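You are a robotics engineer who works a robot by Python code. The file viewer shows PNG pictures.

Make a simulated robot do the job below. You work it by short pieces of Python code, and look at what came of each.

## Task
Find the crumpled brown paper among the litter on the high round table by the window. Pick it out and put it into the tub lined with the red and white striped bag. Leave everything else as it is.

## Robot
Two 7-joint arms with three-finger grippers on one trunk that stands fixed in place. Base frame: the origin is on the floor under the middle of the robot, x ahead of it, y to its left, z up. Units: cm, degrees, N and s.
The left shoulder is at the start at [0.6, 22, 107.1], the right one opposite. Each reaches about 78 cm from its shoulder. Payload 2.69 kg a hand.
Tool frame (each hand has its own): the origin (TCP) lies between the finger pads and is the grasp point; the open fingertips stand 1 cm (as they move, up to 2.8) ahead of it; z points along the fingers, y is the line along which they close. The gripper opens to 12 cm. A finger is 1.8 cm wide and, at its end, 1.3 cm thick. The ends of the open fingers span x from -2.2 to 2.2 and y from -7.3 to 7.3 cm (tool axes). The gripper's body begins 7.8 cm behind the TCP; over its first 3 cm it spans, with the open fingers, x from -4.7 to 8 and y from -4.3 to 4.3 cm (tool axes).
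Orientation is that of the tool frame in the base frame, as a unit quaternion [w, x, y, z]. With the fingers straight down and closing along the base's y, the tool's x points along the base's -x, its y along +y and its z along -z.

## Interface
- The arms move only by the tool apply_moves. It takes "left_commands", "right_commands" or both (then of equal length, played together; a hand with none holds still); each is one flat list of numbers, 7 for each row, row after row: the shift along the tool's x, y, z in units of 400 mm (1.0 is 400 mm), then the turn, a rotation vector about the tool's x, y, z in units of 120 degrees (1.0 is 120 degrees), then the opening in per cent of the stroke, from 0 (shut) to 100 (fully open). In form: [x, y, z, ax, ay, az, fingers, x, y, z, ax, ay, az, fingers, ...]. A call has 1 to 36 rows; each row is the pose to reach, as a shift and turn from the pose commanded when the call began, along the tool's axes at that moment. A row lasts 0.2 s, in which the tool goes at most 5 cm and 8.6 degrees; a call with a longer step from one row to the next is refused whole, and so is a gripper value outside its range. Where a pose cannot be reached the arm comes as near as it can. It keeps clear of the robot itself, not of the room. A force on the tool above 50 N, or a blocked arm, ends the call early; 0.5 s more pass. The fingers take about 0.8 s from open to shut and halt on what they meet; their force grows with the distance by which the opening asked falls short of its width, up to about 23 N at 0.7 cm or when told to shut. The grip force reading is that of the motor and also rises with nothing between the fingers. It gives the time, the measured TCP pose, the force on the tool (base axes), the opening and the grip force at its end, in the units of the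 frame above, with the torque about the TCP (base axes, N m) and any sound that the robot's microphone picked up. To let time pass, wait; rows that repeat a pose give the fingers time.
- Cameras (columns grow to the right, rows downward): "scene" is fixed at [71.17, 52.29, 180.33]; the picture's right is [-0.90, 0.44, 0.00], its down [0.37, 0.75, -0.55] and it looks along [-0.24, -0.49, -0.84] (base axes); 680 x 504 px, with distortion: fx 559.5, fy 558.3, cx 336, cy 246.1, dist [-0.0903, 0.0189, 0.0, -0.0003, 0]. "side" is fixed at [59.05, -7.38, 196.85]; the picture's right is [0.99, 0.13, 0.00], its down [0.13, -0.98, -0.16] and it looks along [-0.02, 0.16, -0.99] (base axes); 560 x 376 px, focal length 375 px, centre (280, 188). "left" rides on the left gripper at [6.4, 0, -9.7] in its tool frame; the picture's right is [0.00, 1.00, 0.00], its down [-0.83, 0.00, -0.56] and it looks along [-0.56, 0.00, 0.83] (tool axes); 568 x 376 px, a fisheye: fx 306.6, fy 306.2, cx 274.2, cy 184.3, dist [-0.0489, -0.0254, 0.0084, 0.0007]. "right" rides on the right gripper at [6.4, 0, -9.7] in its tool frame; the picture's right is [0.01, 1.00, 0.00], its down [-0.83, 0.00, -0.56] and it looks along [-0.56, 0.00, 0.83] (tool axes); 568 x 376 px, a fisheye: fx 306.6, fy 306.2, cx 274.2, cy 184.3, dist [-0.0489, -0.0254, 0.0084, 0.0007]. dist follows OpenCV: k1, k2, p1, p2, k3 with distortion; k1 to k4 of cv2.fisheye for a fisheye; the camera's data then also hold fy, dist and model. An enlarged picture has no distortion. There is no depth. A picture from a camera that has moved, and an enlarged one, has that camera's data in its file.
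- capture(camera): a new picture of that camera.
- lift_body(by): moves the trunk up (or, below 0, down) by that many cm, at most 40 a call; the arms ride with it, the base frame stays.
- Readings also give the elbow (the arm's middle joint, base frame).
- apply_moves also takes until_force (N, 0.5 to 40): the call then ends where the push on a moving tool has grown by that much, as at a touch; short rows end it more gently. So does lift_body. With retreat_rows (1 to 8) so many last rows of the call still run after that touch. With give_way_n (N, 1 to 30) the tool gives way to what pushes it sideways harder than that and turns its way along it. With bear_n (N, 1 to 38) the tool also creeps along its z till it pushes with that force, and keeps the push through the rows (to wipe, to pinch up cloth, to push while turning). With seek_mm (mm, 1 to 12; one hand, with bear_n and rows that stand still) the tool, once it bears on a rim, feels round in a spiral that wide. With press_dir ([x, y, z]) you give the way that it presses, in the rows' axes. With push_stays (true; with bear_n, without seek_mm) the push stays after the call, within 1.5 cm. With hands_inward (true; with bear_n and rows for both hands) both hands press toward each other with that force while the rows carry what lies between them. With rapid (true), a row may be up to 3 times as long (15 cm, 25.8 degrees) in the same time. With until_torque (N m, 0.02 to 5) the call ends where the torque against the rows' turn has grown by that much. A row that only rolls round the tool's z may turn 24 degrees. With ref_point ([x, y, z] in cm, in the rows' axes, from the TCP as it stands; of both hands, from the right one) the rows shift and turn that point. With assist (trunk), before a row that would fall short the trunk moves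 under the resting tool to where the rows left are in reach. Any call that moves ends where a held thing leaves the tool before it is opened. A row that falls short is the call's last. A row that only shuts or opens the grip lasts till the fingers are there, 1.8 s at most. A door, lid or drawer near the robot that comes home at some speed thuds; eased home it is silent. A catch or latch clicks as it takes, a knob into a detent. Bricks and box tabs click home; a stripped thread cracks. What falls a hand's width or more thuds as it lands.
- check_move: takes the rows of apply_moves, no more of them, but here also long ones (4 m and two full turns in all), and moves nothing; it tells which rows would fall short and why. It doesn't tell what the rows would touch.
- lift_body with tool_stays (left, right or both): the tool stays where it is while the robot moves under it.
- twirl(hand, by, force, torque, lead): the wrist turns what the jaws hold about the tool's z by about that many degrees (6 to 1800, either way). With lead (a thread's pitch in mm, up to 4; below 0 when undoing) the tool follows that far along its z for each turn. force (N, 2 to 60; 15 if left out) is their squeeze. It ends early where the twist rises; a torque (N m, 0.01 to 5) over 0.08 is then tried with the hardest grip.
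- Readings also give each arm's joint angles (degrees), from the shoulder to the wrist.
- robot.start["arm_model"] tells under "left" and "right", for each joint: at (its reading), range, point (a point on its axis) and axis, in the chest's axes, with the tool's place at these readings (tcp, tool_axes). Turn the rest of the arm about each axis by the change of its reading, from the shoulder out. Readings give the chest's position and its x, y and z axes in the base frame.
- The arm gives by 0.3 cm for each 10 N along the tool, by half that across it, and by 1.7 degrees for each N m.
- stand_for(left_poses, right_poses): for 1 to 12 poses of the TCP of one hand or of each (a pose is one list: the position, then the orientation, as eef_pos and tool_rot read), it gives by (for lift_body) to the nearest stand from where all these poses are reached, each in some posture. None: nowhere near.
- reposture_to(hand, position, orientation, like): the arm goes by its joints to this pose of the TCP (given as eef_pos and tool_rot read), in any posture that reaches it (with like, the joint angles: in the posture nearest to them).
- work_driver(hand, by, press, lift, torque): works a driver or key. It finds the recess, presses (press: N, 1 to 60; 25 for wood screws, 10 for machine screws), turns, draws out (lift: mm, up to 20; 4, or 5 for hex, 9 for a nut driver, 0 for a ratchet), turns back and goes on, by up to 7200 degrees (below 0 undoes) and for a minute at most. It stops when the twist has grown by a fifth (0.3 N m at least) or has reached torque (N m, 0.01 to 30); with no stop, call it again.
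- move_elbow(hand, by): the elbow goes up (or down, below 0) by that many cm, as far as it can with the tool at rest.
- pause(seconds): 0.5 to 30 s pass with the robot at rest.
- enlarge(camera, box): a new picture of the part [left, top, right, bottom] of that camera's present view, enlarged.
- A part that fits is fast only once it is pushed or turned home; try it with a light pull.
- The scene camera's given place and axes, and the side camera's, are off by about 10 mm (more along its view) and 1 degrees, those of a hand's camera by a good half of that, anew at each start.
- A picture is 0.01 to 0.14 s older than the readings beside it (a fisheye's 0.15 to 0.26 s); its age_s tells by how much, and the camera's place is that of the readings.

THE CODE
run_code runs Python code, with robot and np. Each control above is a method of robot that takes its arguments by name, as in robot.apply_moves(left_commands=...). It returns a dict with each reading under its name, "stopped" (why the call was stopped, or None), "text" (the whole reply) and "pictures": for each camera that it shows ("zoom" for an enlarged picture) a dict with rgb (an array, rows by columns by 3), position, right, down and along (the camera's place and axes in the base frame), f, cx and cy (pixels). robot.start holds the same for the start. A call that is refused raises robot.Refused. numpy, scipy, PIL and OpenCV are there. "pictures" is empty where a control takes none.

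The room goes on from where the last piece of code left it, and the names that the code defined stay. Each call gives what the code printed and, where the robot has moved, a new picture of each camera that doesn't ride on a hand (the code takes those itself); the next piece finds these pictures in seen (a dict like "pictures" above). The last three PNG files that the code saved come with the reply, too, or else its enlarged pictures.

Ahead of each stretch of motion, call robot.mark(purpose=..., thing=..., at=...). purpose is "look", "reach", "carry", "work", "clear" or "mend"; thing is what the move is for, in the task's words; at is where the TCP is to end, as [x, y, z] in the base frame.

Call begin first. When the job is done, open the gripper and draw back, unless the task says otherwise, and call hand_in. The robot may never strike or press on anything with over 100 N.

Request:
begin()

```text
The code runs in /workdir/runs/start0.
time_s: 0.0
left_eef_pos: [28.57, 19.15, 123.29]
left_tool_rot: [0.0, 0.0, 1.0, -0.001]
left_force: [0.9, -1.3, 0.5]
left_moment: [0.0, 0.01, -0.02]
left_grip_width: 11.99
left_grasp_force: 0.1
left_joint angles: [169.6, 29.4, 60.9, 76.7, -34.6, -115.2, 44.1]
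left_elbow: [10.61, 34.32, 131.47]
right_eef_pos: [27.17, -7.11, 123.35]
right_tool_rot: [0.0, 0.0, 1.0, 0.0]
right_force: [-0.5, 0.2, 0.6]
right_moment: [0.0, -0.01, 0.01]
right_grip_width: 12.01
right_grasp_force: 0.0
right_joint angles: [163.7, 14.9, 73.6, 70.8, -30.9, -112.6, 59.0]
right_elbow: [13.45, -26.73, 133.02]
trunk travel left (down, up): [-43.2, 0.5]
chest position: [-1.3, 0.14, 107.41]
chest axes: [[0.9882, 0.0, -0.1532], [0.0, 1.0, 0.0], [0.1532, 0.0, 0.9882]]
at 0 s; pictures: scene, side
```

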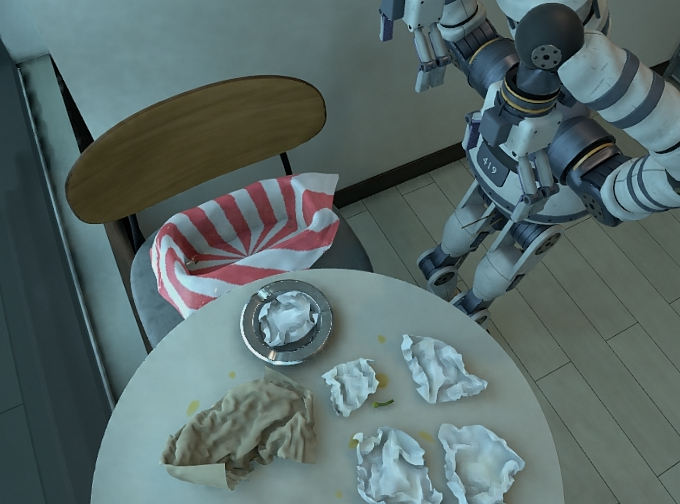

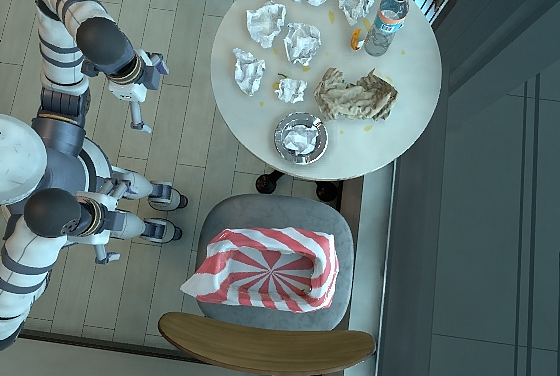

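```python
import cv2
from PIL import Image
print(robot.start.keys())
for k,v in robot.start['pictures'].items():
    print(k,{a:b for a,b in v.items() if a!='rgb'})
z1=robot.enlarge(camera='scene',box=[140,340,360,504])
z2=robot.enlarge(camera='side',box=[290,30,430,150])
z3=robot.enlarge(camera='side',box=[160,190,380,376])
for z in (z1,z2,z3): print({a:b for a,b in z['pictures']['zoom'].items() if a!='rgb'}, z['pictures']['zoom']['rgb'].shape)
```

```text
dict_keys(['stopped', 'text', 'time_s', 'left_eef_pos', 'left_tool_rot', 'left_force', 'left_moment', 'left_grip_width', 'left_grasp_force', 'left_joint angles', 'left_elbow', 'right_eef_pos', 'right_tool_rot', 'right_force', 'right_moment', 'right_grip_width', 'right_grasp_force', 'right_joint angles', 'right_elbow', 'trunk travel left (down, up)', 'chest position', 'chest axes', 'pictures', 'arm_model'])
scene {'position': array([ 71.17,  52.29, 180.33]), 'right': array([-0.896,  0.444,  0.   ]), 'down': array([ 0.3713,  0.7493, -0.5483]), 'along': array([-0.2434, -0.4913, -0.8363]), 'f': 559.5, 'cx': 336.0, 'cy': 246.1, 'fy': 558.3, 'dist': array([-0.0903,  0.0189,  0.    , -0.0003,  0.    ]), 'model': 'radial', 'age_s': 0.03}
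right {'position': array([ 20.8 ,  -7.21, 133.16]), 'right': array([-0.0056,  1.    ,  0.0011]), 'down': array([0.8304, 0.004 , 0.5571]), 'along': array([ 0.5571,  0.004 , -0.8304]), 'f': 306.6, 'cx': 274.2, 'cy': 184.3, 'fy': 306.2, 'dist': array([-0.0489, -0.0254,  0.0084,  0.0007]), 'model': 'fisheye', 'age_s': 0.22}
left {'position': array([ 22.21,  19.1 , 132.88]), 'right': array([ 0.0054,  1.    , -0.0037]), 'down': array([ 0.8291, -0.0024,  0.5591]), 'along': array([ 0.5591, -0.0062, -0.8291]), 'f': 306.6, 'cx': 274.2, 'cy': 184.3, 'fy': 306.2, 'dist': array([-0.0489, -0.0254,  0.0084,  0.0007]), 'model': 'fisheye', 'age_s': 0.243}
side {'position': array([ 59.05,  -7.38, 196.85]), 'right': array([0.9913, 0.1313, 0.    ]), 'down': array([ 0.1297, -0.979 , -0.1575]), 'along': array([-0.0207,  0.1561, -0.9875]), 'f': 374.6, 'cx': 280.0, 'cy': 188.0, 'age_s': 0.023}
{'position': array([ 71.17,  52.29, 180.33]), 'right': array([-0.896,  0.444,  0.   ]), 'down': array([ 0.3713,  0.7493, -0.5483]), 'along': array([-0.2434, -0.4913, -0.8363]), 'f': 1648.9, 'cx': 601.4, 'cy': -278.2, 'age_s': 0.03} (507, 680, 3)
{'position': array([ 59.05,  -7.38, 196.85]), 'right': array([0.9913, 0.1313, 0.    ]), 'down': array([ 0.1297, -0.979 , -0.1575]), 'along': array([-0.0207,  0.1561, -0.9875]), 'f': 1173.8, 'cx': 29.3, 'cy': 495.1, 'age_s': 0.023} (376, 560, 3)
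{'position': array([ 59.05,  -7.38, 196.85]), 'right': array([0.9913, 0.1313, 0.    ]), 'down': array([ 0.1297, -0.979 , -0.1575]), 'along': array([-0.0207,  0.1561, -0.9875]), 'f': 757.3, 'cx': 300.2, 'cy': -4.0, 'age_s': 0.023} (376, 560, 3)
at 0 s; pictures: 002_zoom.png, 003_zoom.png, 004_zoom.png
```

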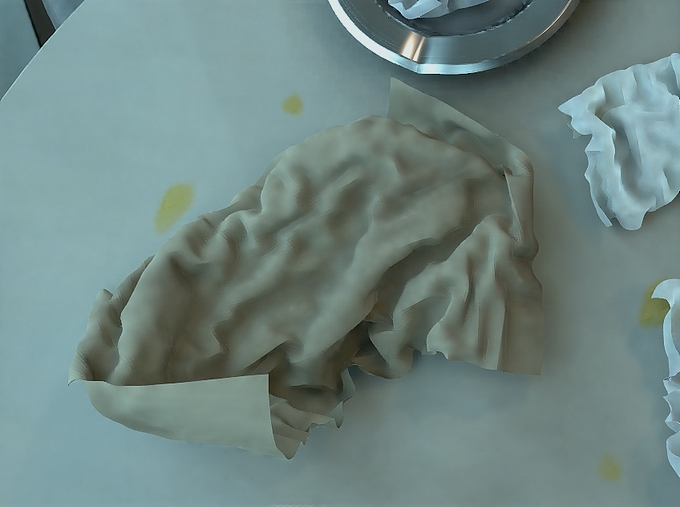

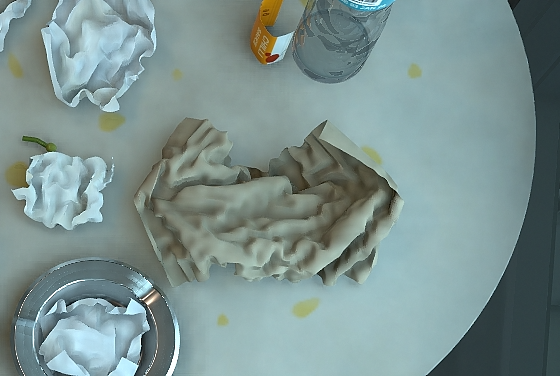

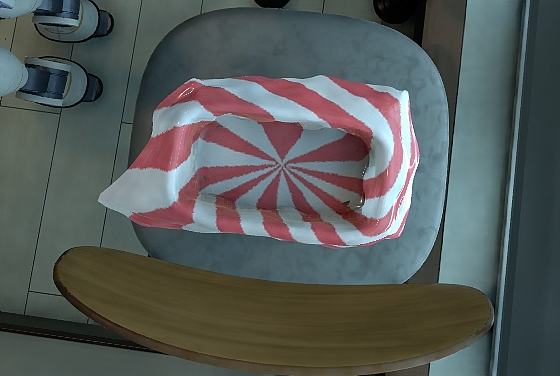

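```python
Z1,Z2,Z3=[z['pictures']['zoom'] for z in (z1,z2,z3)]
P0=robot.start['pictures']
def ray(c,u,v):
    f=c['f'];fy=c.get('fy',f)
    K=np.array([[f,0,c['cx']],[0,fy,c['cy']],[0,0,1.]])
    pt=np.array([[[u,v]]],float)
    if c.get('model')=='fisheye': x,y=cv2.fisheye.undistortPoints(pt,K,np.array(c['dist'],float))[0,0]
    elif c.get('model')=='radial': x,y=cv2.undistortPoints(pt,K,np.array(c['dist'],float))[0,0]
    else: x,y=(u-c['cx'])/f,(v-c['cy'])/fy
    d=x*np.array(c['right'])+y*np.array(c['down'])+np.array(c['along'])
    return np.array(c['position'],float),d/np.linalg.norm(d)
def tri(*obs):
    A=np.zeros((3,3));b=np.zeros(3);rs=[]
    for c,u,v in obs:
        o,d=ray(c,u,v);M=np.eye(3)-np.outer(d,d);A+=M;b+=M@o;rs.append((o,M))
    p=np.linalg.solve(A,b)
    return p.round(2),[round(float(np.linalg.norm(M@(p-o))),2) for o,M in rs]
def onz(c,u,v,z):
    o,d=ray(c,u,v);return (o+d*(z-o[2])/d[2]).round(2)
def proj(c,p):
    q=np.array(p,float)-np.array(c['position']);q=np.array([q@c['right'],q@c['down'],q@c['along']])
    f=c['f'];fy=c.get('fy',f)
    K=np.array([[f,0,c['cx']],[0,fy,c['cy']],[0,0,1.]])
    if c.get('model')=='fisheye': return cv2.fisheye.projectPoints(q.reshape(1,1,3),np.zeros(3),np.zeros(3),K,np.array(c['dist'],float))[0].ravel()
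    return cv2.projectPoints(q.reshape(1,1,3),np.zeros(3),np.zeros(3),K,np.array(c.get('dist',np.zeros(5)),float))[0].ravel()
print('stain small',tri((Z1,292,104),(Z2,223,320)))
print('stain big',tri((Z1,175,205),(Z2,305,308)))
print('stain 3',tri((Z1,610,467),(Z2,177,74)))
print('corner',tri((Z1,390,78),(Z2,173,287)))
print('corner flap',tri((Z1,268,375),(Z2,327,120)))
print('corner2',tri((Z1,69,383),(Z2,404,202)))
Image.fromarray(P0['left']['rgb']).save('l.png');Image.fromarray(P0['right']['rgb']).save('r.png')
z4=robot.enlarge(camera='scene',box=[120,140,380,340]);Z4=z4['pictures']['zoom']
Image.fromarray(Z4['rgb']).save('z4.png')
print(robot.start['arm_model'])
```

```text
stain small (array([ 71.21,  22.35, 108.04]), [0.78, 0.78])
stain big (array([ 77.51,  24.3 , 107.78]), [0.73, 0.73])
stain 3 (array([ 65.18,  42.4 , 108.13]), [0.66, 0.66])
corner (array([ 66.85,  23.87, 109.77]), [0.76, 0.76])
corner flap (array([ 75.72,  35.32, 117.08]), [0.55, 0.55])
corner2 (array([ 82.78,  31.36, 113.81]), [0.65, 0.65])
{'left': {'at': [169.6, 29.4, 60.95, 76.74, -34.58, -115.17, 44.06], 'range': [[-66.0, 170.0], [-23.0, 147.0], [-147.0, 147.0], [2.0, 144.0], [-164.0, 164.0], [-115.0, 115.0], [-172.0, 172.0]], 'point': [[2.0, 15.42, 0.0], [2.0, 22.02, 0.0], [3.38, 26.31, 7.49], [8.15, 34.16, 25.9], [13.19, 30.6, 32.53], [23.72, 19.11, 42.07], [24.57, 19.1, 36.64]], 'axis': [[0.0, -1.0, 0.0], [-0.9836, 0.0, 0.1806], [-0.1573, -0.491, -0.8569], [0.8167, 0.423, -0.3924], [-0.5764, 0.6287, -0.522], [-0.6872, -0.7186, -0.1067], [-0.1551, 0.0016, 0.9879]], 'slides': [False, False, False, False, False, False, False], 'tcp': [27.14, 19.07, 20.3], 'tool_axes': [[-0.9879, 0.0001, -0.1551], [0.0003, 1.0, -0.0016], [0.1551, -0.0016, -0.9879]]}, 'right': {'at': [163.66, 14.87, 73.6, 70.81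, -30.88, -112.58, 58.96], 'range': [[-66.0, 170.0], [-23.0, 147.0], [-147.0, 147.0], [2.0, 144.0], [-164.0, 164.0], [-115.0, 115.0], [-172.0, 172.0]], 'point': [[2.0, -15.42, 0.0], [2.0, -22.02, 0.0], [4.38, -24.26, 8.1], [10.88, -26.87, 27.45], [14.83, -21.61, 33.68], [22.33, -7.15, 41.96], [23.18, -7.14, 36.52]], 'axis': [[0.0, -1.0, 0.0], [0.9596, 0.0, -0.2814], [0.272, -0.2566, 0.9275], [-0.9002, 0.2728, 0.3395], [0.4107, 0.7913, 0.4529], [0.847, -0.515, 0.1318], [0.1539, 0.0004, -0.9881]], 'slides': [False, False, False, False, False, False, False], 'tcp': [25.73, -7.14, 20.18], 'tool_axes': [[-0.9881, -0.0008, -0.1539], [-0.0008, 1.0, 0.0003], [0.1539, 0.0004, -0.9881]]}}
at 0 s; pictures: l.png, r.png, z4.png
```

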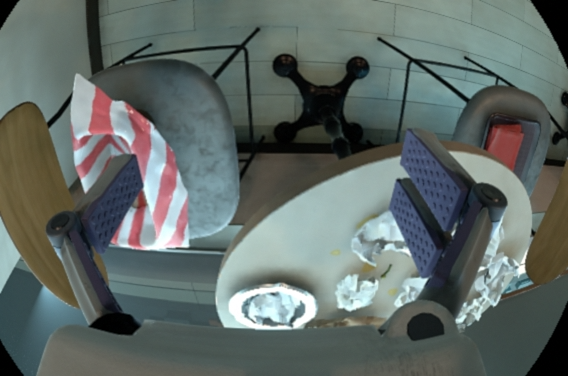

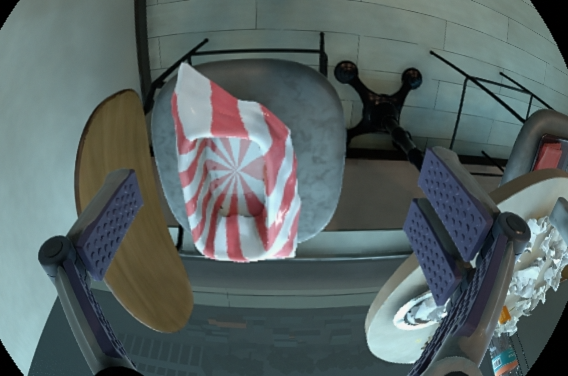

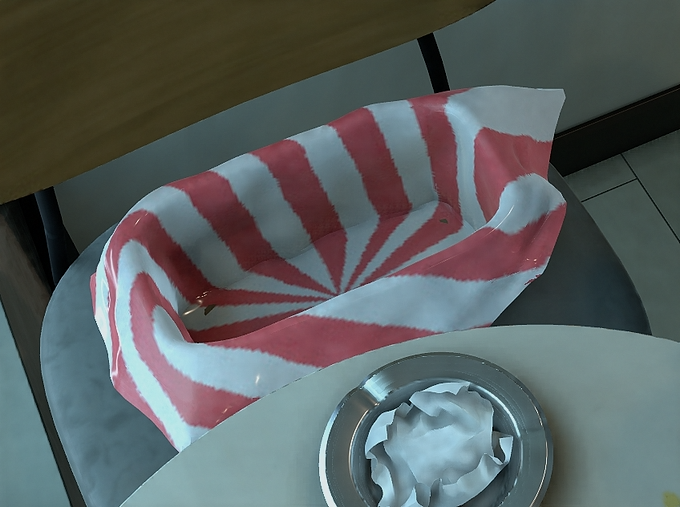

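```python
print('tub centre',tri((Z4,338,295),(Z3,282,166)), tri((Z4,338,295),(Z3,282,166),(P0['right'],233,172)))
print('bag corner',tri((Z4,563,90),(Z3,98,198)), tri((Z4,563,90),(Z3,98,198),(P0['right'],184,62),(P0['left'],77,73)))
print('bit',tri((Z4,210,309),(Z3,346,203)))
for z in (88,92):
  print(z,[onz(Z3,u,v,z) for u,v in [(195,125),(375,130),(378,215),(185,205),(280,112),(280,232)]])
for z in (105,110):
  print('back',z,[onz(Z3,u,v,z) for u,v in [(55,265),(100,247),(280,283),(280,370),(490,320)]])
print('back ends',tri((P0['scene'],67,190),(Z3,493,320)),tri((P0['scene'],326,108),(Z3,54,270)))
a=robot.enlarge(camera='scene',box=[150,360,330,495]);A=a['pictures']['zoom']
b=robot.enlarge(camera='side',box=[305,60,405,127]);B=b['pictures']['zoom']
c=robot.enlarge(camera='side',box=[200,0,460,190]);C=c['pictures']['zoom']
```

```text
tub centre (array([ 58.31, -15.51,  75.21]), [1.1, 1.1]) (array([ 58.03, -16.23,  73.33]), [1.32, 1.14, 0.46])
bag corner (array([ 32.05, -23.28,  81.49]), [1.09, 1.09]) (array([ 30.82, -24.04,  78.25]), [1.98, 0.84, 0.4, 0.85])
bit (array([ 69.02, -19.87,  74.13]), [1.08, 1.08])
88 [array([ 44.42, -10.48,  88.  ]), array([69.79, -7.83, 88.  ]), array([ 71.55, -19.34,  88.  ]), array([ 44.72, -21.53,  88.  ]), array([56.12, -7.1 , 88.  ]), array([ 58.34, -23.39,  88.  ])]
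92 [array([ 44.96, -10.37,  92.  ]), array([69.39, -7.81, 92.  ]), array([ 71.09, -18.9 ,  92.  ]), array([ 45.25, -21.01,  92.  ]), array([56.22, -7.11, 92.  ]), array([ 58.37, -22.8 ,  92.  ])]
back 105 [array([ 33.03, -27.99, 105.  ]), array([ 37.87, -25.32, 105.  ]), array([ 59.23, -26.54, 105.  ]), array([ 60.51, -35.91, 105.  ]), array([ 83.71, -27.39, 105.  ])]
back 110 [array([ 34.45, -26.87, 110.  ]), array([ 39.02, -24.34, 110.  ]), array([ 59.22, -25.5 , 110.  ]), array([ 60.43, -34.36, 110.  ]), array([ 82.37, -26.3 , 110.  ])]
back ends (array([ 86.54, -28.65,  99.67]), [1.01, 1.01]) (array([ 31.3 , -30.95,  95.35]), [1.01, 1.01])
at 0 s; pictures: 006_zoom.png, 007_zoom.png, 008_zoom.png
```

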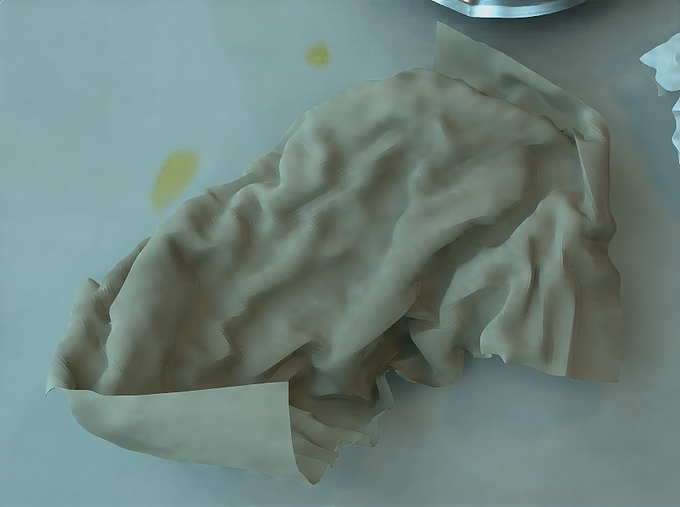

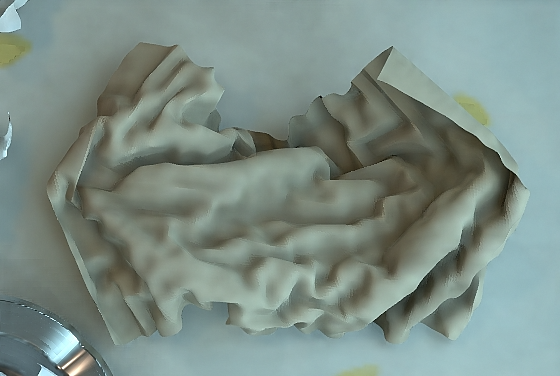

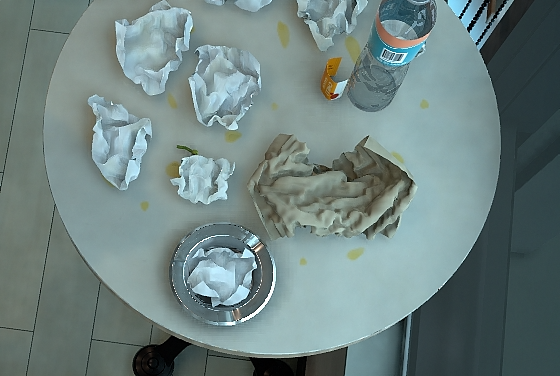

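```python
from scipy.spatial.transform import Rotation as Ro
def Rm(tilt,yaw,roll=0):
    # tilt: degrees below horizontal; yaw of the fingers; roll 0 = camera on top
    t,y=np.radians([tilt,yaw])
    z=np.array([np.cos(t)*np.cos(y),np.cos(t)*np.sin(y),-np.sin(t)])
    x=np.array([np.sin(t)*np.cos(y),np.sin(t)*np.sin(y),np.cos(t)])
    R=np.c_[x,np.cross(z,x),z]
    return R@Ro.from_euler('z',roll,degrees=True).as_matrix()
def quat(R):
    q=Ro.from_matrix(R).as_quat();return [float(q[3]),float(q[0]),float(q[1]),float(q[2])]
def mat(q): return Ro.from_quat([q[1],q[2],q[3],q[0]]).as_matrix()
for p in ([72,30,110.5],[69,30,110.5],[65,30,110.5]):
  for t in (30,40,50,60,75,90):
    r=robot.stand_for(left_poses=[p+quat(Rm(t,8))])
    print(p,t,r['text'][:200])
for p in ([58,-16,82],[55,-16,88]):
  for t in (30,45,60,75,90):
    r=robot.stand_for(left_poses=[p+quat(Rm(t,0))])
    print(p,t,r['text'][:200])
```

```text
[72, 30, 110.5] 30 by: None
[72, 30, 110.5] 40 by: None
[72, 30, 110.5] 50 by: None
[72, 30, 110.5] 60 by: None
[72, 30, 110.5] 75 by: None
[72, 30, 110.5] 90 by: None
[69, 30, 110.5] 30 by: 0.0
[69, 30, 110.5] 40 by: None
[69, 30, 110.5] 50 by: None
[69, 30, 110.5] 60 by: None
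[69, 30, 110.5] 75 by: None
[69, 30, 110.5] 90 by: None
[65, 30, 110.5] 30 by: 0.0
[65, 30, 110.5] 40 by: 0.0
[65, 30, 110.5] 50 by: None
[65, 30, 110.5] 60 by: None
[65, 30, 110.5] 75 by: None
[65, 30, 110.5] 90 by: None
[58, -16, 82] 30 by: -10.0
[58, -16, 82] 45 by: -10.0
[58, -16, 82] 60 by: None
[58, -16, 82] 75 by: None
[58, -16, 82] 90 by: None
[55, -16, 88] 30 by: 0.0
[55, -16, 88] 45 by: None
[55, -16, 88] 60 by: None
[55, -16, 88] 75 by: None
[55, -16, 88] 90 by: None
at 0 s; pictures: scene, side
```

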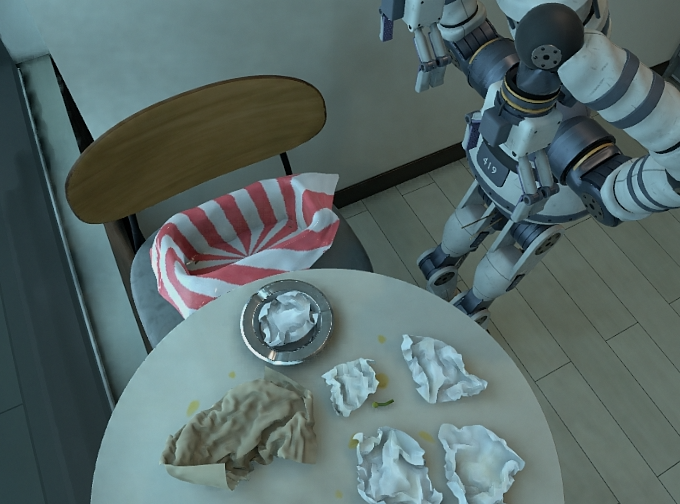

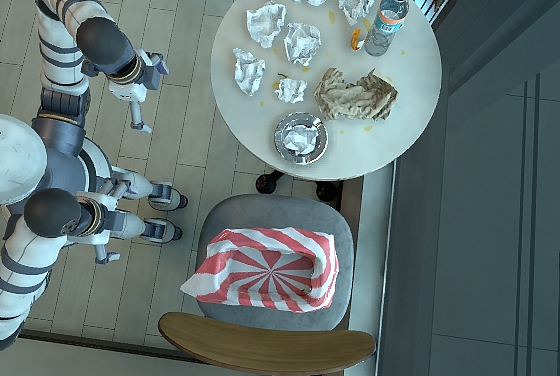

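```python
L1=robot.enlarge(camera='left',box=[215,200,415,340])['pictures']['zoom']
R1=robot.enlarge(camera='right',box=[120,50,420,270])['pictures']['zoom']
R2=robot.enlarge(camera='right',box=[355,190,568,376])['pictures']['zoom']
for z in (L1,R1,R2): print({a:b for a,b in z.items() if a!='rgb'})
```

```text
{'position': array([ 22.21,  19.1 , 132.88]), 'right': array([ 0.0054,  1.    , -0.0037]), 'down': array([ 0.8291, -0.0024,  0.5591]), 'along': array([ 0.5591, -0.0062, -0.8291]), 'f': 718.1, 'cx': 157.4, 'cy': 37.9, 'age_s': 0.243}
{'position': array([ 20.8 ,  -7.21, 133.16]), 'right': array([-0.0056,  1.    ,  0.0011]), 'down': array([0.8304, 0.004 , 0.5571]), 'along': array([ 0.5571,  0.004 , -0.8304]), 'f': 476.2, 'cx': 293.8, 'cy': 334.9, 'age_s': 0.22}
{'position': array([ 20.8 ,  -7.21, 133.16]), 'right': array([-0.0056,  1.    ,  0.0011]), 'down': array([0.8304, 0.004 , 0.5571]), 'along': array([ 0.5571,  0.004 , -0.8304]), 'f': 267.2, 'cx': -5.3, 'cy': -5.3, 'age_s': 0.22}
at 0 s; pictures: 038_zoom.png, 039_zoom.png, 040_zoom.png
```

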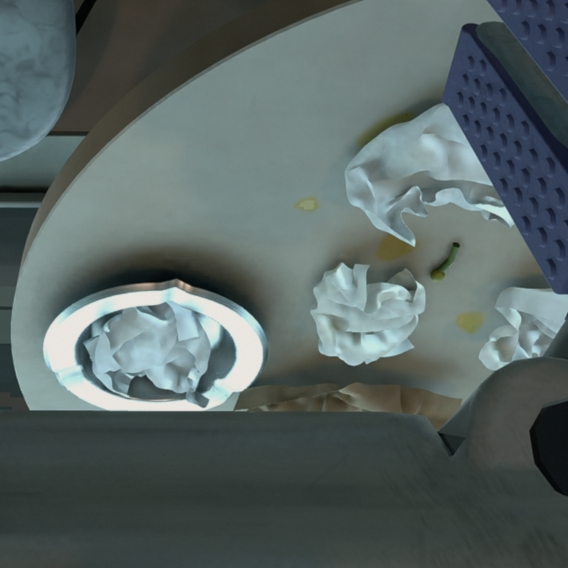

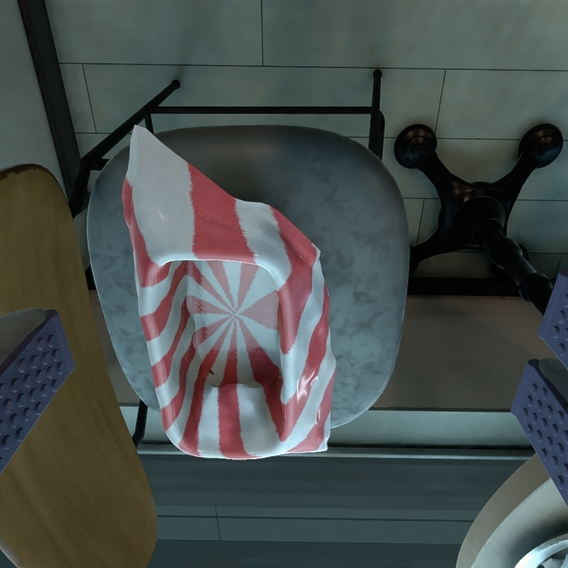

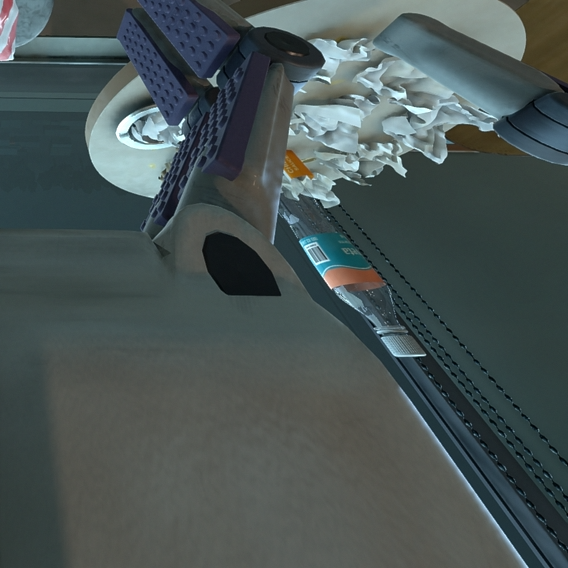

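```python
S5=robot.enlarge(camera='scene',box=[290,310,530,500])['pictures']['zoom']
D5=robot.enlarge(camera='side',box=[215,25,365,125])['pictures']['zoom']
D6=robot.enlarge(camera='side',box=[60,40,240,160])['pictures']['zoom']
```

```text
at 0 s; pictures: 041_zoom.png, 042_zoom.png, 043_zoom.png
```

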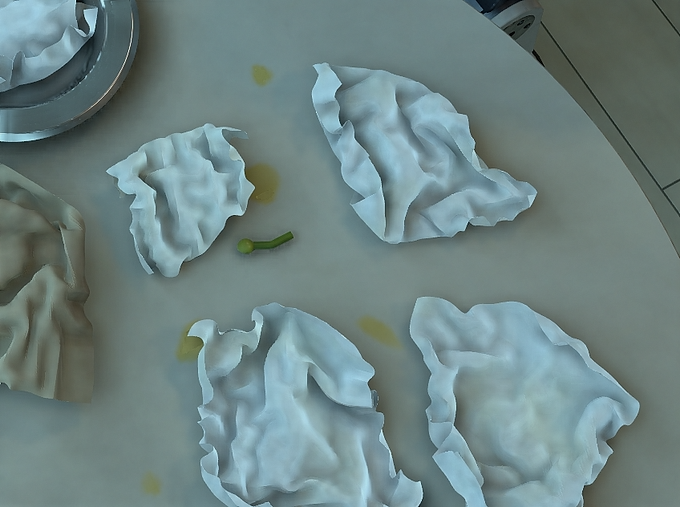

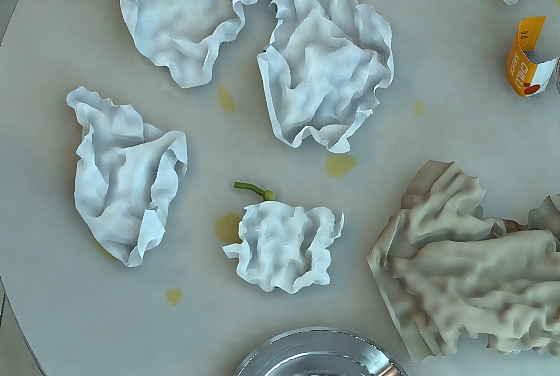

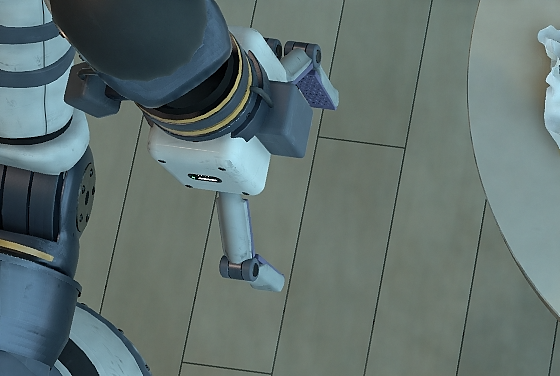

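```python
from scipy.optimize import least_squares
print('floor',onz(D6,405,148,0),onz(D6,319,137,0),onz(D6,272,374,0),onz(D6,183,363,0),onz(R1,445,69,0),onz(R1,263,66,0),onz(R1,83,64,0))
pts={
 'st_near':[('scene',S5,261,75),('side',D5,173,296),('L0',L1,307,205)],
 'stem_head':[('scene',S5,245,245),('side',D5,269,195),('L0',L1,437,274)],
 'stem_tail':[('scene',S5,292,235),('side',D5,234,185),('L0',L1,457,244)],
 'st_b':[('side',D5,340,165),('L0',L1,470,321)],
 'st_c':[('scene',S5,379,331),('side',D5,226,98)],
 'st_3':[('scene',S5,151,484),('side',D5,419,108)],
 'st_s':[('scene',A,317,55),('side',Z2,223,320)],
 'st_l':[('scene',A,175,178),('side',Z2,305,308)],
 'tub':[('scene',Z4,338,295),('side',Z3,282,166),('R0',R1,235,316)],
 'bagc':[('scene',Z4,563,90),('side',Z3,98,198),('R0',R1,136,125),('L0',P0['left'],77,73)],
 'bit':[('scene',Z4,210,309),('side',Z3,346,203),('R0',R1,212,372)],
 'pc1':[('scene',A,437,21),('side',B,116,345)],
 'pc2':[('scene',A,288,382),('side',B,393,46)],
}
def adj(c,d):
    c=dict(c);R=Ro.from_rotvec(np.radians(d[3:])).as_matrix()
    c['position']=np.array(c['position'])+d[:3]
    for k in('right','down','along'):c[k]=R@np.array(c[k])
    return c
def ba(pts,cams):
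    names=list(pts);cn=list(cams)
    x0=np.r_[np.zeros(6*len(cn)),np.concatenate([tri(*[o[1:] for o in pts[n]])[0] for n in names]),107]
    def res(x):
        r=[]
        for i,k in enumerate(cn): r+=list(x[6*i:6*i+3]/cams[k][0])+list(x[6*i+3:6*i+6]/cams[k][1])
        for j,n in enumerate(names):
            p=x[6*len(cn)+3*j:][:3]
            for k,c,u,v in pts[n]:
                i=cn.index(k);o,d=ray(adj(c,x[6*i:6*i+6]),u,v);w=(p-o)/np.linalg.norm(p-o)
                r+=list((w-d)/0.0015)
            if n.startswith('st_'): r.append((p[2]-x[-1])/0.03)
            if n.startswith('fl_'): r.append((p[2])/0.1)
        return np.array(r)
    s=least_squares(res,x0);x=s.x
    cov=np.linalg.inv(s.jac.T@s.jac)
    print('cost',s.cost,'table',x[-1],'+-',cov[-1,-1]**.5)
    for j,n in enumerate(names):print(n,x[6*len(cn)+3*j:][:3].round(2))
    D={k:x[6*i:6*i+6] for i,k in enumerate(cn)}
    for k in D:print(k,D[k].round(2))
    return D
D=ba(pts,{'scene':(.8,.6),'side':(.8,.6),'L0':(.35,.35),'R0':(.35,.35)})
D7=robot.enlarge(camera='side',box=[130,90,310,250])['pictures']['zoom']
L2=robot.enlarge(camera='left',box=[130,0,450,170])['pictures']['zoom']
S6=robot.enlarge(camera='scene',box=[330,150,680,450])['pictures']['zoom']
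```

```text
floor [-2.03 73.48  0.  ] [-17.64  73.51   0.  ] [-17.87  29.62   0.  ] [-33.53  29.52  -0.  ] [31.49 30.05  0.  ] [ 31.1  -14.53   0.  ] [ 30.91 -58.37   0.  ]
cost 6.456880764799304 table 106.64450654346113 +- 0.4739601576215119
st_near [ 50.53  26.93 106.65]
stem_head [ 55.95  34.86 106.77]
stem_tail [ 53.5   35.45 106.67]
st_b [ 60.46  37.85 106.64]
st_c [ 52.06  41.63 106.64]
st_3 [ 65.42  42.71 106.64]
st_s [ 71.43  22.33 106.65]
st_l [ 77.8   24.28 106.64]
tub [ 58.21 -16.06  72.07]
bagc [ 30.79 -24.54  76.86]
bit [ 69.18 -20.52  71.59]
pc1 [ 66.94  23.87 108.55]
pc2 [ 75.95  35.34 116.18]
scene [-0.45 -0.33  0.07  0.67 -0.21 -0.7 ]
side [ 0.57 -0.16 -0.13 -0.22 -0.2   0.16]
L0 [-0.08  0.18  0.18 -0.25 -0.05  0.27]
R0 [ 0.05 -0.09 -0.17 -0.07  0.1  -0.14]
at 0 s; pictures: 044_zoom.png, 045_zoom.png, 046_zoom.png
```

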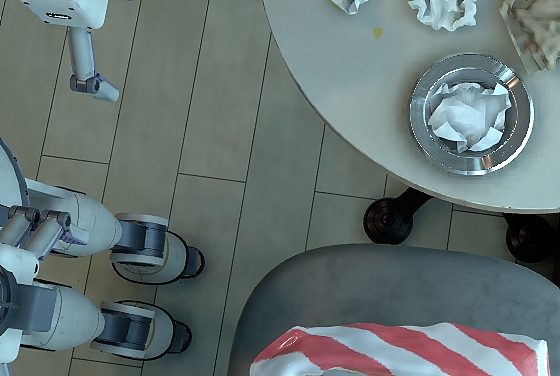

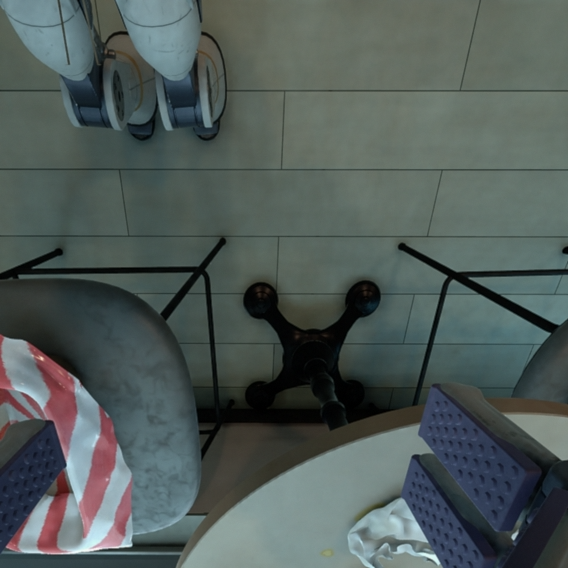

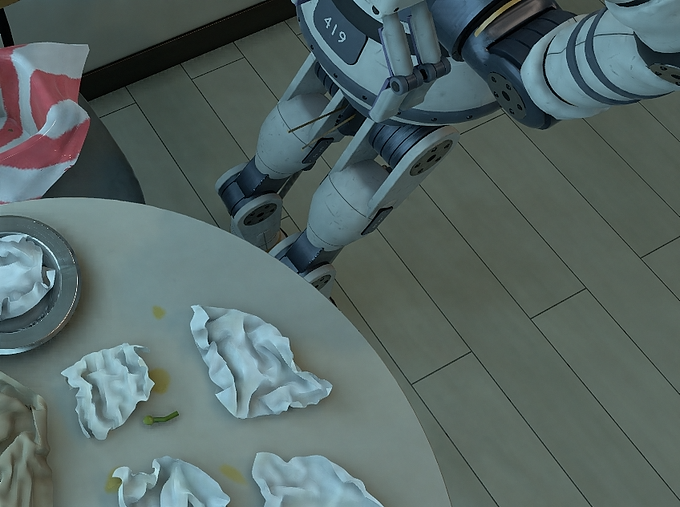

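```python
for nm,c,k,l in [('D7',D7,'side',[(178,173),(246,182),(315,191),(109,164),(42,155),(453,210)]),('L2',L2,'L0',[(285,91),(282,169),(120,170),(128,236),(441,170),(278,237),(461,91)]),('S6',S6,'scene',[(412,384),(471,352),(531,318),(586,288),(642,257),(192,79),(246,57),(135,102)])]:
    print(nm,[tuple(onz(adj(c,D[k]),u,v,0)[:2]) for u,v in l])
```

```text
D7 [(np.float64(-0.63), np.float64(28.41)), (np.float64(15.08), np.float64(28.43)), (np.float64(30.98), np.float64(28.49)), (np.float64(-16.62), np.float64(28.36)), (np.float64(-32.19), np.float64(28.37)), (np.float64(62.68), np.float64(28.36))]
L2 [(np.float64(0.08), np.float64(28.09)), (np.float64(15.7), np.float64(28.15)), (np.float64(15.87), np.float64(-16.09)), (np.float64(31.53), np.float64(-16.54)), (np.float64(15.96), np.float64(71.36)), (np.float64(31.79), np.float64(27.8)), (np.float64(0.16), np.float64(71.93))]
S6 [(np.float64(-17.15), np.float64(28.21)), (np.float64(-32.46), np.float64(28.32)), (np.float64(-48.9), np.float64(28.18)), (np.float64(-64.41), np.float64(28.26)), (np.float64(-80.92), np.float64(28.25)), (np.float64(-17.28), np.float64(-60.05)), (np.float64(-33.23), np.float64(-59.89)), (np.float64(-1.04), np.float64(-60.27))]
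at 0 s; pictures: none, as the robot has not moved
```

```python
pts.update({
'fl_1':[('side',D7,178,173),('L0',L2,285,91)],
'fl_2':[('side',D7,246,182),('L0',L2,282,169)],
'fl_3':[('side',D7,315,191),('L0',L2,278,237),('R0',R1,445,69)],
'fl_4':[('side',D7,109,164),('scene',S6,412,384)],
'fl_5':[('side',D7,42,155),('scene',S6,471,352)],
'fl_6':[('L0',L2,128,236),('R0',R1,263,66)],
})
CAM={'scene':(.8,.6),'side':(.8,.6),'L0':(.35,.35),'R0':(.35,.35)}
D=ba(pts,CAM)
from scipy.ndimage import gaussian_filter, map_coordinates, median_filter
def sample(c,X,Y,Zz,img):
    q=np.stack([X,Y,Zz],-1)-c['position'];w=q@c['along']
    u=c['f']*(q@c['right'])/w+c['cx'];v=c['f']*(q@c['down'])/w+c['cy']
    return cv2.remap(img,u.astype(np.float32),v.astype(np.float32),cv2.INTER_LINEAR)
def hmap(c1,c2,xr,yr,zr,s=0.1,sig=5):
    X,Y=np.meshgrid(np.arange(*xr,s),np.arange(yr[1],yr[0],-s))
    g1=np.log(c1['rgb'].astype(np.float32).mean(-1)+5);g2=np.log(c2['rgb'].astype(np.float32).mean(-1)+5)
    zs=np.arange(*zr,0.1);sc=[]
    for z in zs:
        a=sample(c1,X,Y,X*0+z,g1);b=sample(c2,X,Y,X*0+z,g2)
        a=gaussian_filter(a,.7)-gaussian_filter(a,5);b=gaussian_filter(b,.7)-gaussian_filter(b,5)
        sc.append(gaussian_filter(a*b,sig)/np.sqrt(gaussian_filter(a*a,sig)*gaussian_filter(b*b,sig)+1e-8))
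    sc=np.array(sc);return X,Y,zs[sc.argmax(0)],sc.max(0)
A2,B2=adj(A,D['scene']),adj(B,D['side'])
X,Y,H,Q=hmap(A2,B2,(60,86),(21,41),(105.5,118))
np.set_printoptions(linewidth=250,suppress=True)
print('    ',' '.join('%5.0f'%x for x in X[0,::10]))
for i in range(0,X.shape[0],10): print('%4.0f'%Y[i,0],' '.join('%5.1f'%(H[i,j]-100) if Q[i,j]>.6 else '    .' for j in range(0,X.shape[1],10)))
im=sample(B2,X,Y,X*0+111,B['rgb']);im=cv2.resize(im,None,fx=3,fy=3)
for x in range(60,86,2):cv2.line(im,((x-60)*30,0),((x-60)*30,600),(255,255,0),1) if x%10==0 else None;cv2.putText(im,str(x),((x-60)*30,12),0,.4,(255,255,0))
for y in range(22,41,2):cv2.line(im,(0,(41-y)*30),(780,(41-y)*30),(255,255,0),1) if y%10==0 else None;cv2.putText(im,str(y),(0,(41-y)*30),0,.4,(255,255,0))
Image.fromarray(im).save('o.png')
```

```text
cost 11.738720456731185 table 106.43847877815809 +- 0.36516684941517863
st_near [ 50.75  26.97 106.44]
stem_head [ 56.2   34.97 106.58]
stem_tail [ 53.74  35.56 106.48]
st_b [ 60.76  37.99 106.44]
st_c [ 52.3   41.78 106.44]
st_3 [ 65.75  42.86 106.44]
st_s [ 71.78  22.32 106.44]
st_l [ 78.2   24.28 106.44]
tub [ 58.48 -16.4   71.37]
bagc [ 30.82 -24.98  76.06]
bit [ 69.55 -20.88  70.96]
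pc1 [ 67.27  23.88 108.33]
pc2 [ 76.33  35.42 116.06]
fl_1 [-0.43 28.55 -0.  ]
fl_2 [15.25 28.6  -0.  ]
fl_3 [3.131e+01 2.844e+01 1.000e-02]
fl_4 [-16.55  28.45   0.  ]
fl_5 [-32.    28.51  -0.  ]
fl_6 [ 3.100e+01 -1.588e+01  1.000e-02]
scene [-0.24 -0.17  0.33  0.69 -0.32 -0.72]
side [ 0.76 -0.58  0.35 -0.13 -0.24  0.12]
L0 [ 0.03 -0.    0.27  0.05  0.19  0.32]
R0 [-0.13  0.14 -0.47 -0.6   0.01 -0.05]
        60    61    62    63    64    65    66    67    68    69    70    71    72    73    74    75    76    77    78    79    80    81    82    83    84    85
  41     .     .     .     .     .     .     .     .     .     .     .   5.5   5.5     .     .     .  12.7     .     .     .     .     .     .     .     .     .
  40     .     .     .     .     .     .     .     .     .     .     .     .   5.7     .     .     .     .     .  14.8     .     .     .     .     .     .     .
  39     .     .     .     .     .     .     .     .     .     .     .     .   9.6   8.0     .     .     .     .     .     .     .  17.5  17.9     .     .     .
  38     .     .     .     .     .     .     .     .     .     .     .     .     .     .  11.4     .     .     .     .     .     .     .     .     .     .     .
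  37     .     .     .     .     .     .     .   9.3   9.5   9.6     .     .   6.5     .     .     .     .     .     .     .     .     .     .     .     .     .
  36     .     .     .     .     .     .   8.6   9.5   9.8   9.9  17.4     .     .   6.8  17.9     .     .     .     .     .     .  17.9     .     .     .     .
  35     .     .     .     .     .   9.9     .  10.1  10.1  10.1   9.8     .     .     .  17.9  13.8  14.2  14.1  14.1  14.0     .     .     .     .     .     .
  34     .     .     .     .     .   9.5   9.9  10.2  10.1   9.9   9.5   9.2     .   9.0   9.0   8.9     .     .  14.1  14.0  13.9  13.8     .     .     .     .
  33     .     .     .     .   9.6   9.8   9.8   9.8   9.8   9.7   9.6   9.4   9.1   9.1   9.0   8.7   8.8     .     .  14.0  13.9  13.8     .     .     .     .
  32     .     .     .     .   9.6   9.6   9.3   9.6   9.7   9.9  10.0   9.9   9.9   9.9   8.9   8.7   8.8   8.9   9.3     .     .  12.3  13.5  13.4     .     .
  31     .     .  14.3     .   9.3   9.3   9.5   9.6   9.8  10.1  10.2  10.1   9.9     .   8.8   8.9   9.0   9.1   9.2   9.5  12.7  12.2  12.0  13.4  11.3  10.4
  30     .     .     .     .   9.1   9.3   9.7   9.8  10.0  10.1  10.1  15.1   9.7     .   9.1   9.2   9.1   9.2   9.2  10.0  11.5  11.5  11.8  11.9  17.7  17.7
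  29     .     .     .     .     .     .   9.7   9.9  10.1  10.2  10.0   9.8   9.8   9.7   9.6   9.4   9.3   9.3   9.8  10.0  10.9  11.1  11.3     .     .  17.9
  28     .     .     .     .     .     .  12.6   9.8  10.3  10.5     .  10.0  10.0   9.8   9.8   9.6   9.4   9.7  10.0     .     .  10.6   7.3   7.3     .     .
  27     .     .     .     .     .   8.8  15.0     .     .  10.7     .  11.6  10.2  10.2   9.8   9.4   9.3   9.4   9.9     .     .     .     .     .     .     .
  26     .     .     .     .     .     .  14.9     .     .     .     .     .     .     .     .   9.4     .     .     .     .     .     .     .     .     .     .
  25     .     .     .     .     .     .     .     .     .     .  14.5     .  12.2     .     .     .     .     .     .     .     .     .     .     .     .     .
  24     .     .     .     .     .     .     .     .   8.2   9.0   9.8     .     .     .     .     .     .     .   6.5     .     .     .     .     .     .     .
  23     .     .     .     .     .     .     .     .     .     .     .     .     .     .     .     .     .     .     .     .     .     .     .     .     .     .
  22     .     .     .     .     .     .     .     .     .     .     .     .     .     .     .     .     .     .     .     .     .     .     .     .     .     .
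at 0 s; pictures: o.png
```

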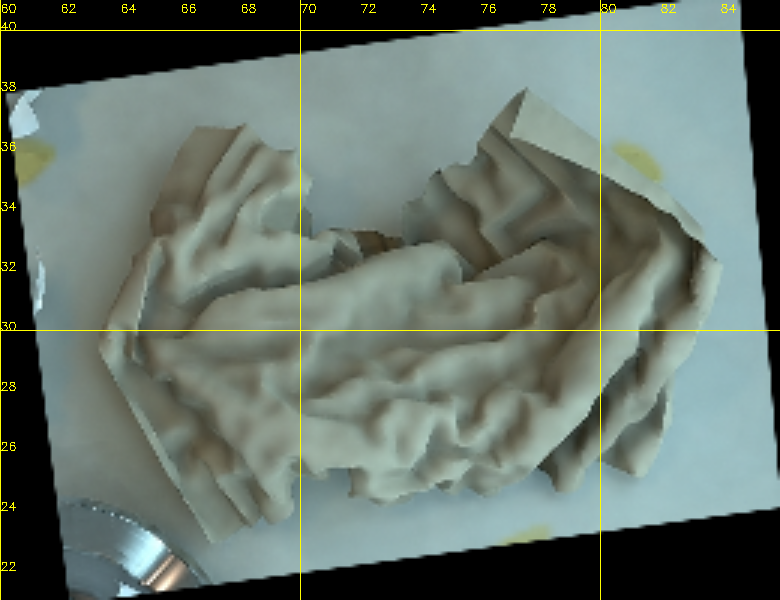

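```python
def sf(p,R): return robot.stand_for(left_poses=[list(map(float,p))+quat(R)])['by']
for z in (110,100,90,80,70):
    lo,hi=70,100;by=None
    for i in range(6):
        m=(lo+hi)/2;b=sf([m,22,z],Rm(0,0))
        if b is None:hi=m
        else: lo=m;by=b
    print(z,lo,by)
def rows_to(p0,R0,poses):
    out=[]
    for p,R,g in poses:
        out+=list(R0.T@(np.array(p,float)-p0)/40)+list(np.degrees(Ro.from_matrix(R0.T@R).as_rotvec())/120)+[g]
    return [float(v) for v in out]
p0=np.array(robot.start['left_eef_pos']);R0=mat(robot.start['left_tool_rot'])
for t in (20,25,30,35,40):
    r=robot.check_move(left_commands=rows_to(p0,R0,[([45,24,125],Rm(55,5,90),100),([60,28,120],Rm(t,6),100),([72,29.3,109],Rm(t,6),100)]))
    print(t,r['text'],sf([72,29.3,109],Rm(t,6)))
```

```text
110 78.90625 -10.0
100 80.78125 -10.0
90 83.125 -30.0
80 85.9375 -40.0
70 87.8125 -40.0
20 left hand would fall short: row 2 (row 2: the arm is stretched; short by 11.6 cm and 190.0 degrees; another posture of the arm reaches the last pose; with assist the robot looks for a place from which the rows are in reach) -10.0
25 left hand would fall short: row 2 (row 2: the arm is stretched; short by 11.4 cm and 184.0 degrees; another posture of the arm reaches the last pose; with assist the robot looks for a place from which the rows are in reach) -10.0
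30 left hand would fall short: row 2 (row 2: the arm is stretched; short by 11.4 cm and 186.0 degrees; another posture of the arm reaches the last pose; with assist the robot looks for a place from which the rows are in reach) None
35 left hand would fall short: row 2 (row 2: the arm is stretched; short by 11.2 cm and 185.0 degrees; another posture of the arm reaches the last pose; with assist the robot looks for a place from which the rows are in reach) None
40 left hand would fall short: row 2, 3 (row 2: the arm is stretched; short by 11.1 cm and 184.0 degrees; the last pose is in reach with the trunk moved by -5.0 cm; with assist the robot looks for a place from which the rows are in reach) None
at 0 s; pictures: scene, side
```

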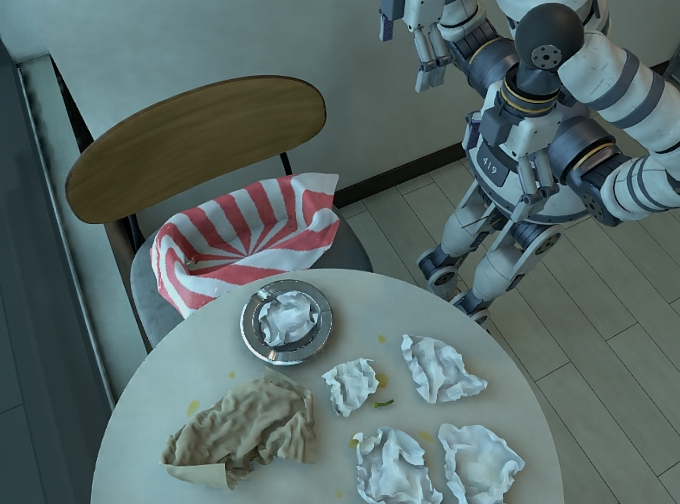

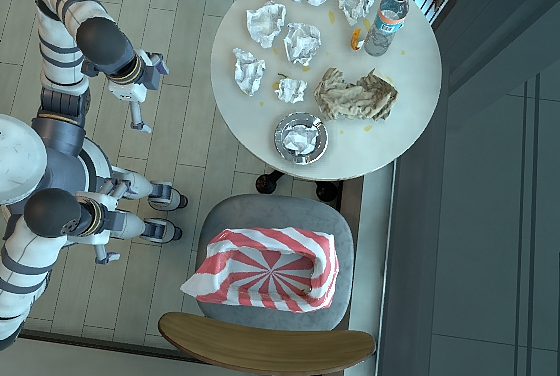

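```python
AM=robot.start['arm_model']['left']
def fk(q,cp,cR):
    T=np.eye(4);Ps=[]
    for i in range(7):
        a=np.array(AM['axis'][i]);a=a/np.linalg.norm(a);pt=np.array(AM['point'][i])
        Ps.append(cp+cR@(T[:3,:3]@pt+T[:3,3]))
        R=Ro.from_rotvec(a*np.radians(q[i]-AM['at'][i])).as_matrix()
        M=np.eye(4);M[:3,:3]=R;M[:3,3]=pt-R@pt;T=T@M
    p=T[:3,:3]@np.array(AM['tcp'])+T[:3,3];R=T[:3,:3]@np.array(AM['tool_axes']).T
    return cp+cR@p,cR@R,np.array(Ps)
cp0=np.array(robot.start['chest position']);cR0=np.array(robot.start['chest axes']).T
q0=np.array(robot.start['left_joint angles'])
print(fk(q0,cp0,cR0))
for z,tb in ((107.1,0),(97,-10),(87,-20),(77,-30)):
    lo,hi=72,90
    for i in range(8):
        m=(lo+hi)/2;b=sf([m,22.1,z],Rm(0,0))
        if b is None or b<tb:hi=m
        else: lo=m
    print(z,tb,lo)
import re
for t in (33,36,38,40,42,44,46,50):
    r=robot.check_move(left_commands=rows_to(p0,R0,[([45,24,125],Rm(55,5,-90),100),([60,28,120],Rm(t,6),100),([72,29.3,109.7],Rm(t,6),100)]))
    print(t,r['text'])
```

```text
(array([ 28.64319744,  19.24105507, 123.31302505]), array([[-1.00000296, -0.00187262,  0.00163524],
       [-0.00182295,  0.99999872, -0.00127816],
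       [-0.00163275, -0.0013084 , -1.00000508]]), array([[  0.6764    ,  15.56      , 107.1036    ],
       [  0.6764    ,  22.16      , 107.1036    ],
       [  3.187584  ,  26.45      , 114.293802  ],
       [ 10.72355558,  34.30104057, 131.75453575],
       [ 16.72439413,  30.74906217, 137.5343406 ],
       [ 28.60506242,  19.273957  , 145.35010668],
       [ 28.61157337,  19.26572282, 139.85395565]]))
107.1 0 72
97 -10 77.203125
87 -20 74.6015625
77 -30 76.9921875
33 every row is in reach
36 every row is in reach
38 left hand would fall short: row 3 (row 3: joint 7 at its end (1 is at the shoulder); short by 0.7 cm and 0.0 degrees; the last pose is in reach with the trunk moved by -5.0 cm; with assist the robot looks for a place from which the rows are in reach)
40 left hand would fall short: row 3 (row 3: joint 7 at its end (1 is at the shoulder); short by 1.9 cm and 0.0 degrees; the last pose is in reach with the trunk moved by -5.0 cm; with assist the robot looks for a place from which the rows are in reach)
42 left hand would fall short: row 3 (row 3: joint 7 at its end (1 is at the shoulder); short by 3.3 cm and 0.0 degrees; no clear posture reaches the last pose from here; it does with the tool turned by [3.0, -30.0, 0.0] degrees about the base axes; with assist the robot looks for a place from which the rows are in reach)
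44 left hand would fall short: row 3 (row 3: joint 7 at its end (1 is at the shoulder); short by 4.7 cm and 0.0 degrees; no clear posture reaches the last pose from here; it does with the tool turned by [3.0, -30.0, 0.0] degrees about the base axes; with assist the robot looks for a place from which the rows are in reach)
46 left hand would fall short: row 3 (row 3: joint 7 at its end (1 is at the shoulder); short by 6.3 cm and 0.0 degrees; no clear posture reaches the last pose from here; it does with the tool turned by [3.0, -30.0, 0.0] degrees about the base axes; with assist the robot looks for a place from which the rows are in reach)
50 left hand would fall short: row 3 (row 3: joint 7 at its end (1 is at the shoulder); short by 10.1 cm and 0.0 degrees; no clear posture reaches the last pose from here; it does with the tool turned by [3.0, -30.0, 0.0] degrees about the base axes; with assist the robot looks for a place from which the rows are in reach)
at 0 s; pictures: scene, side
```

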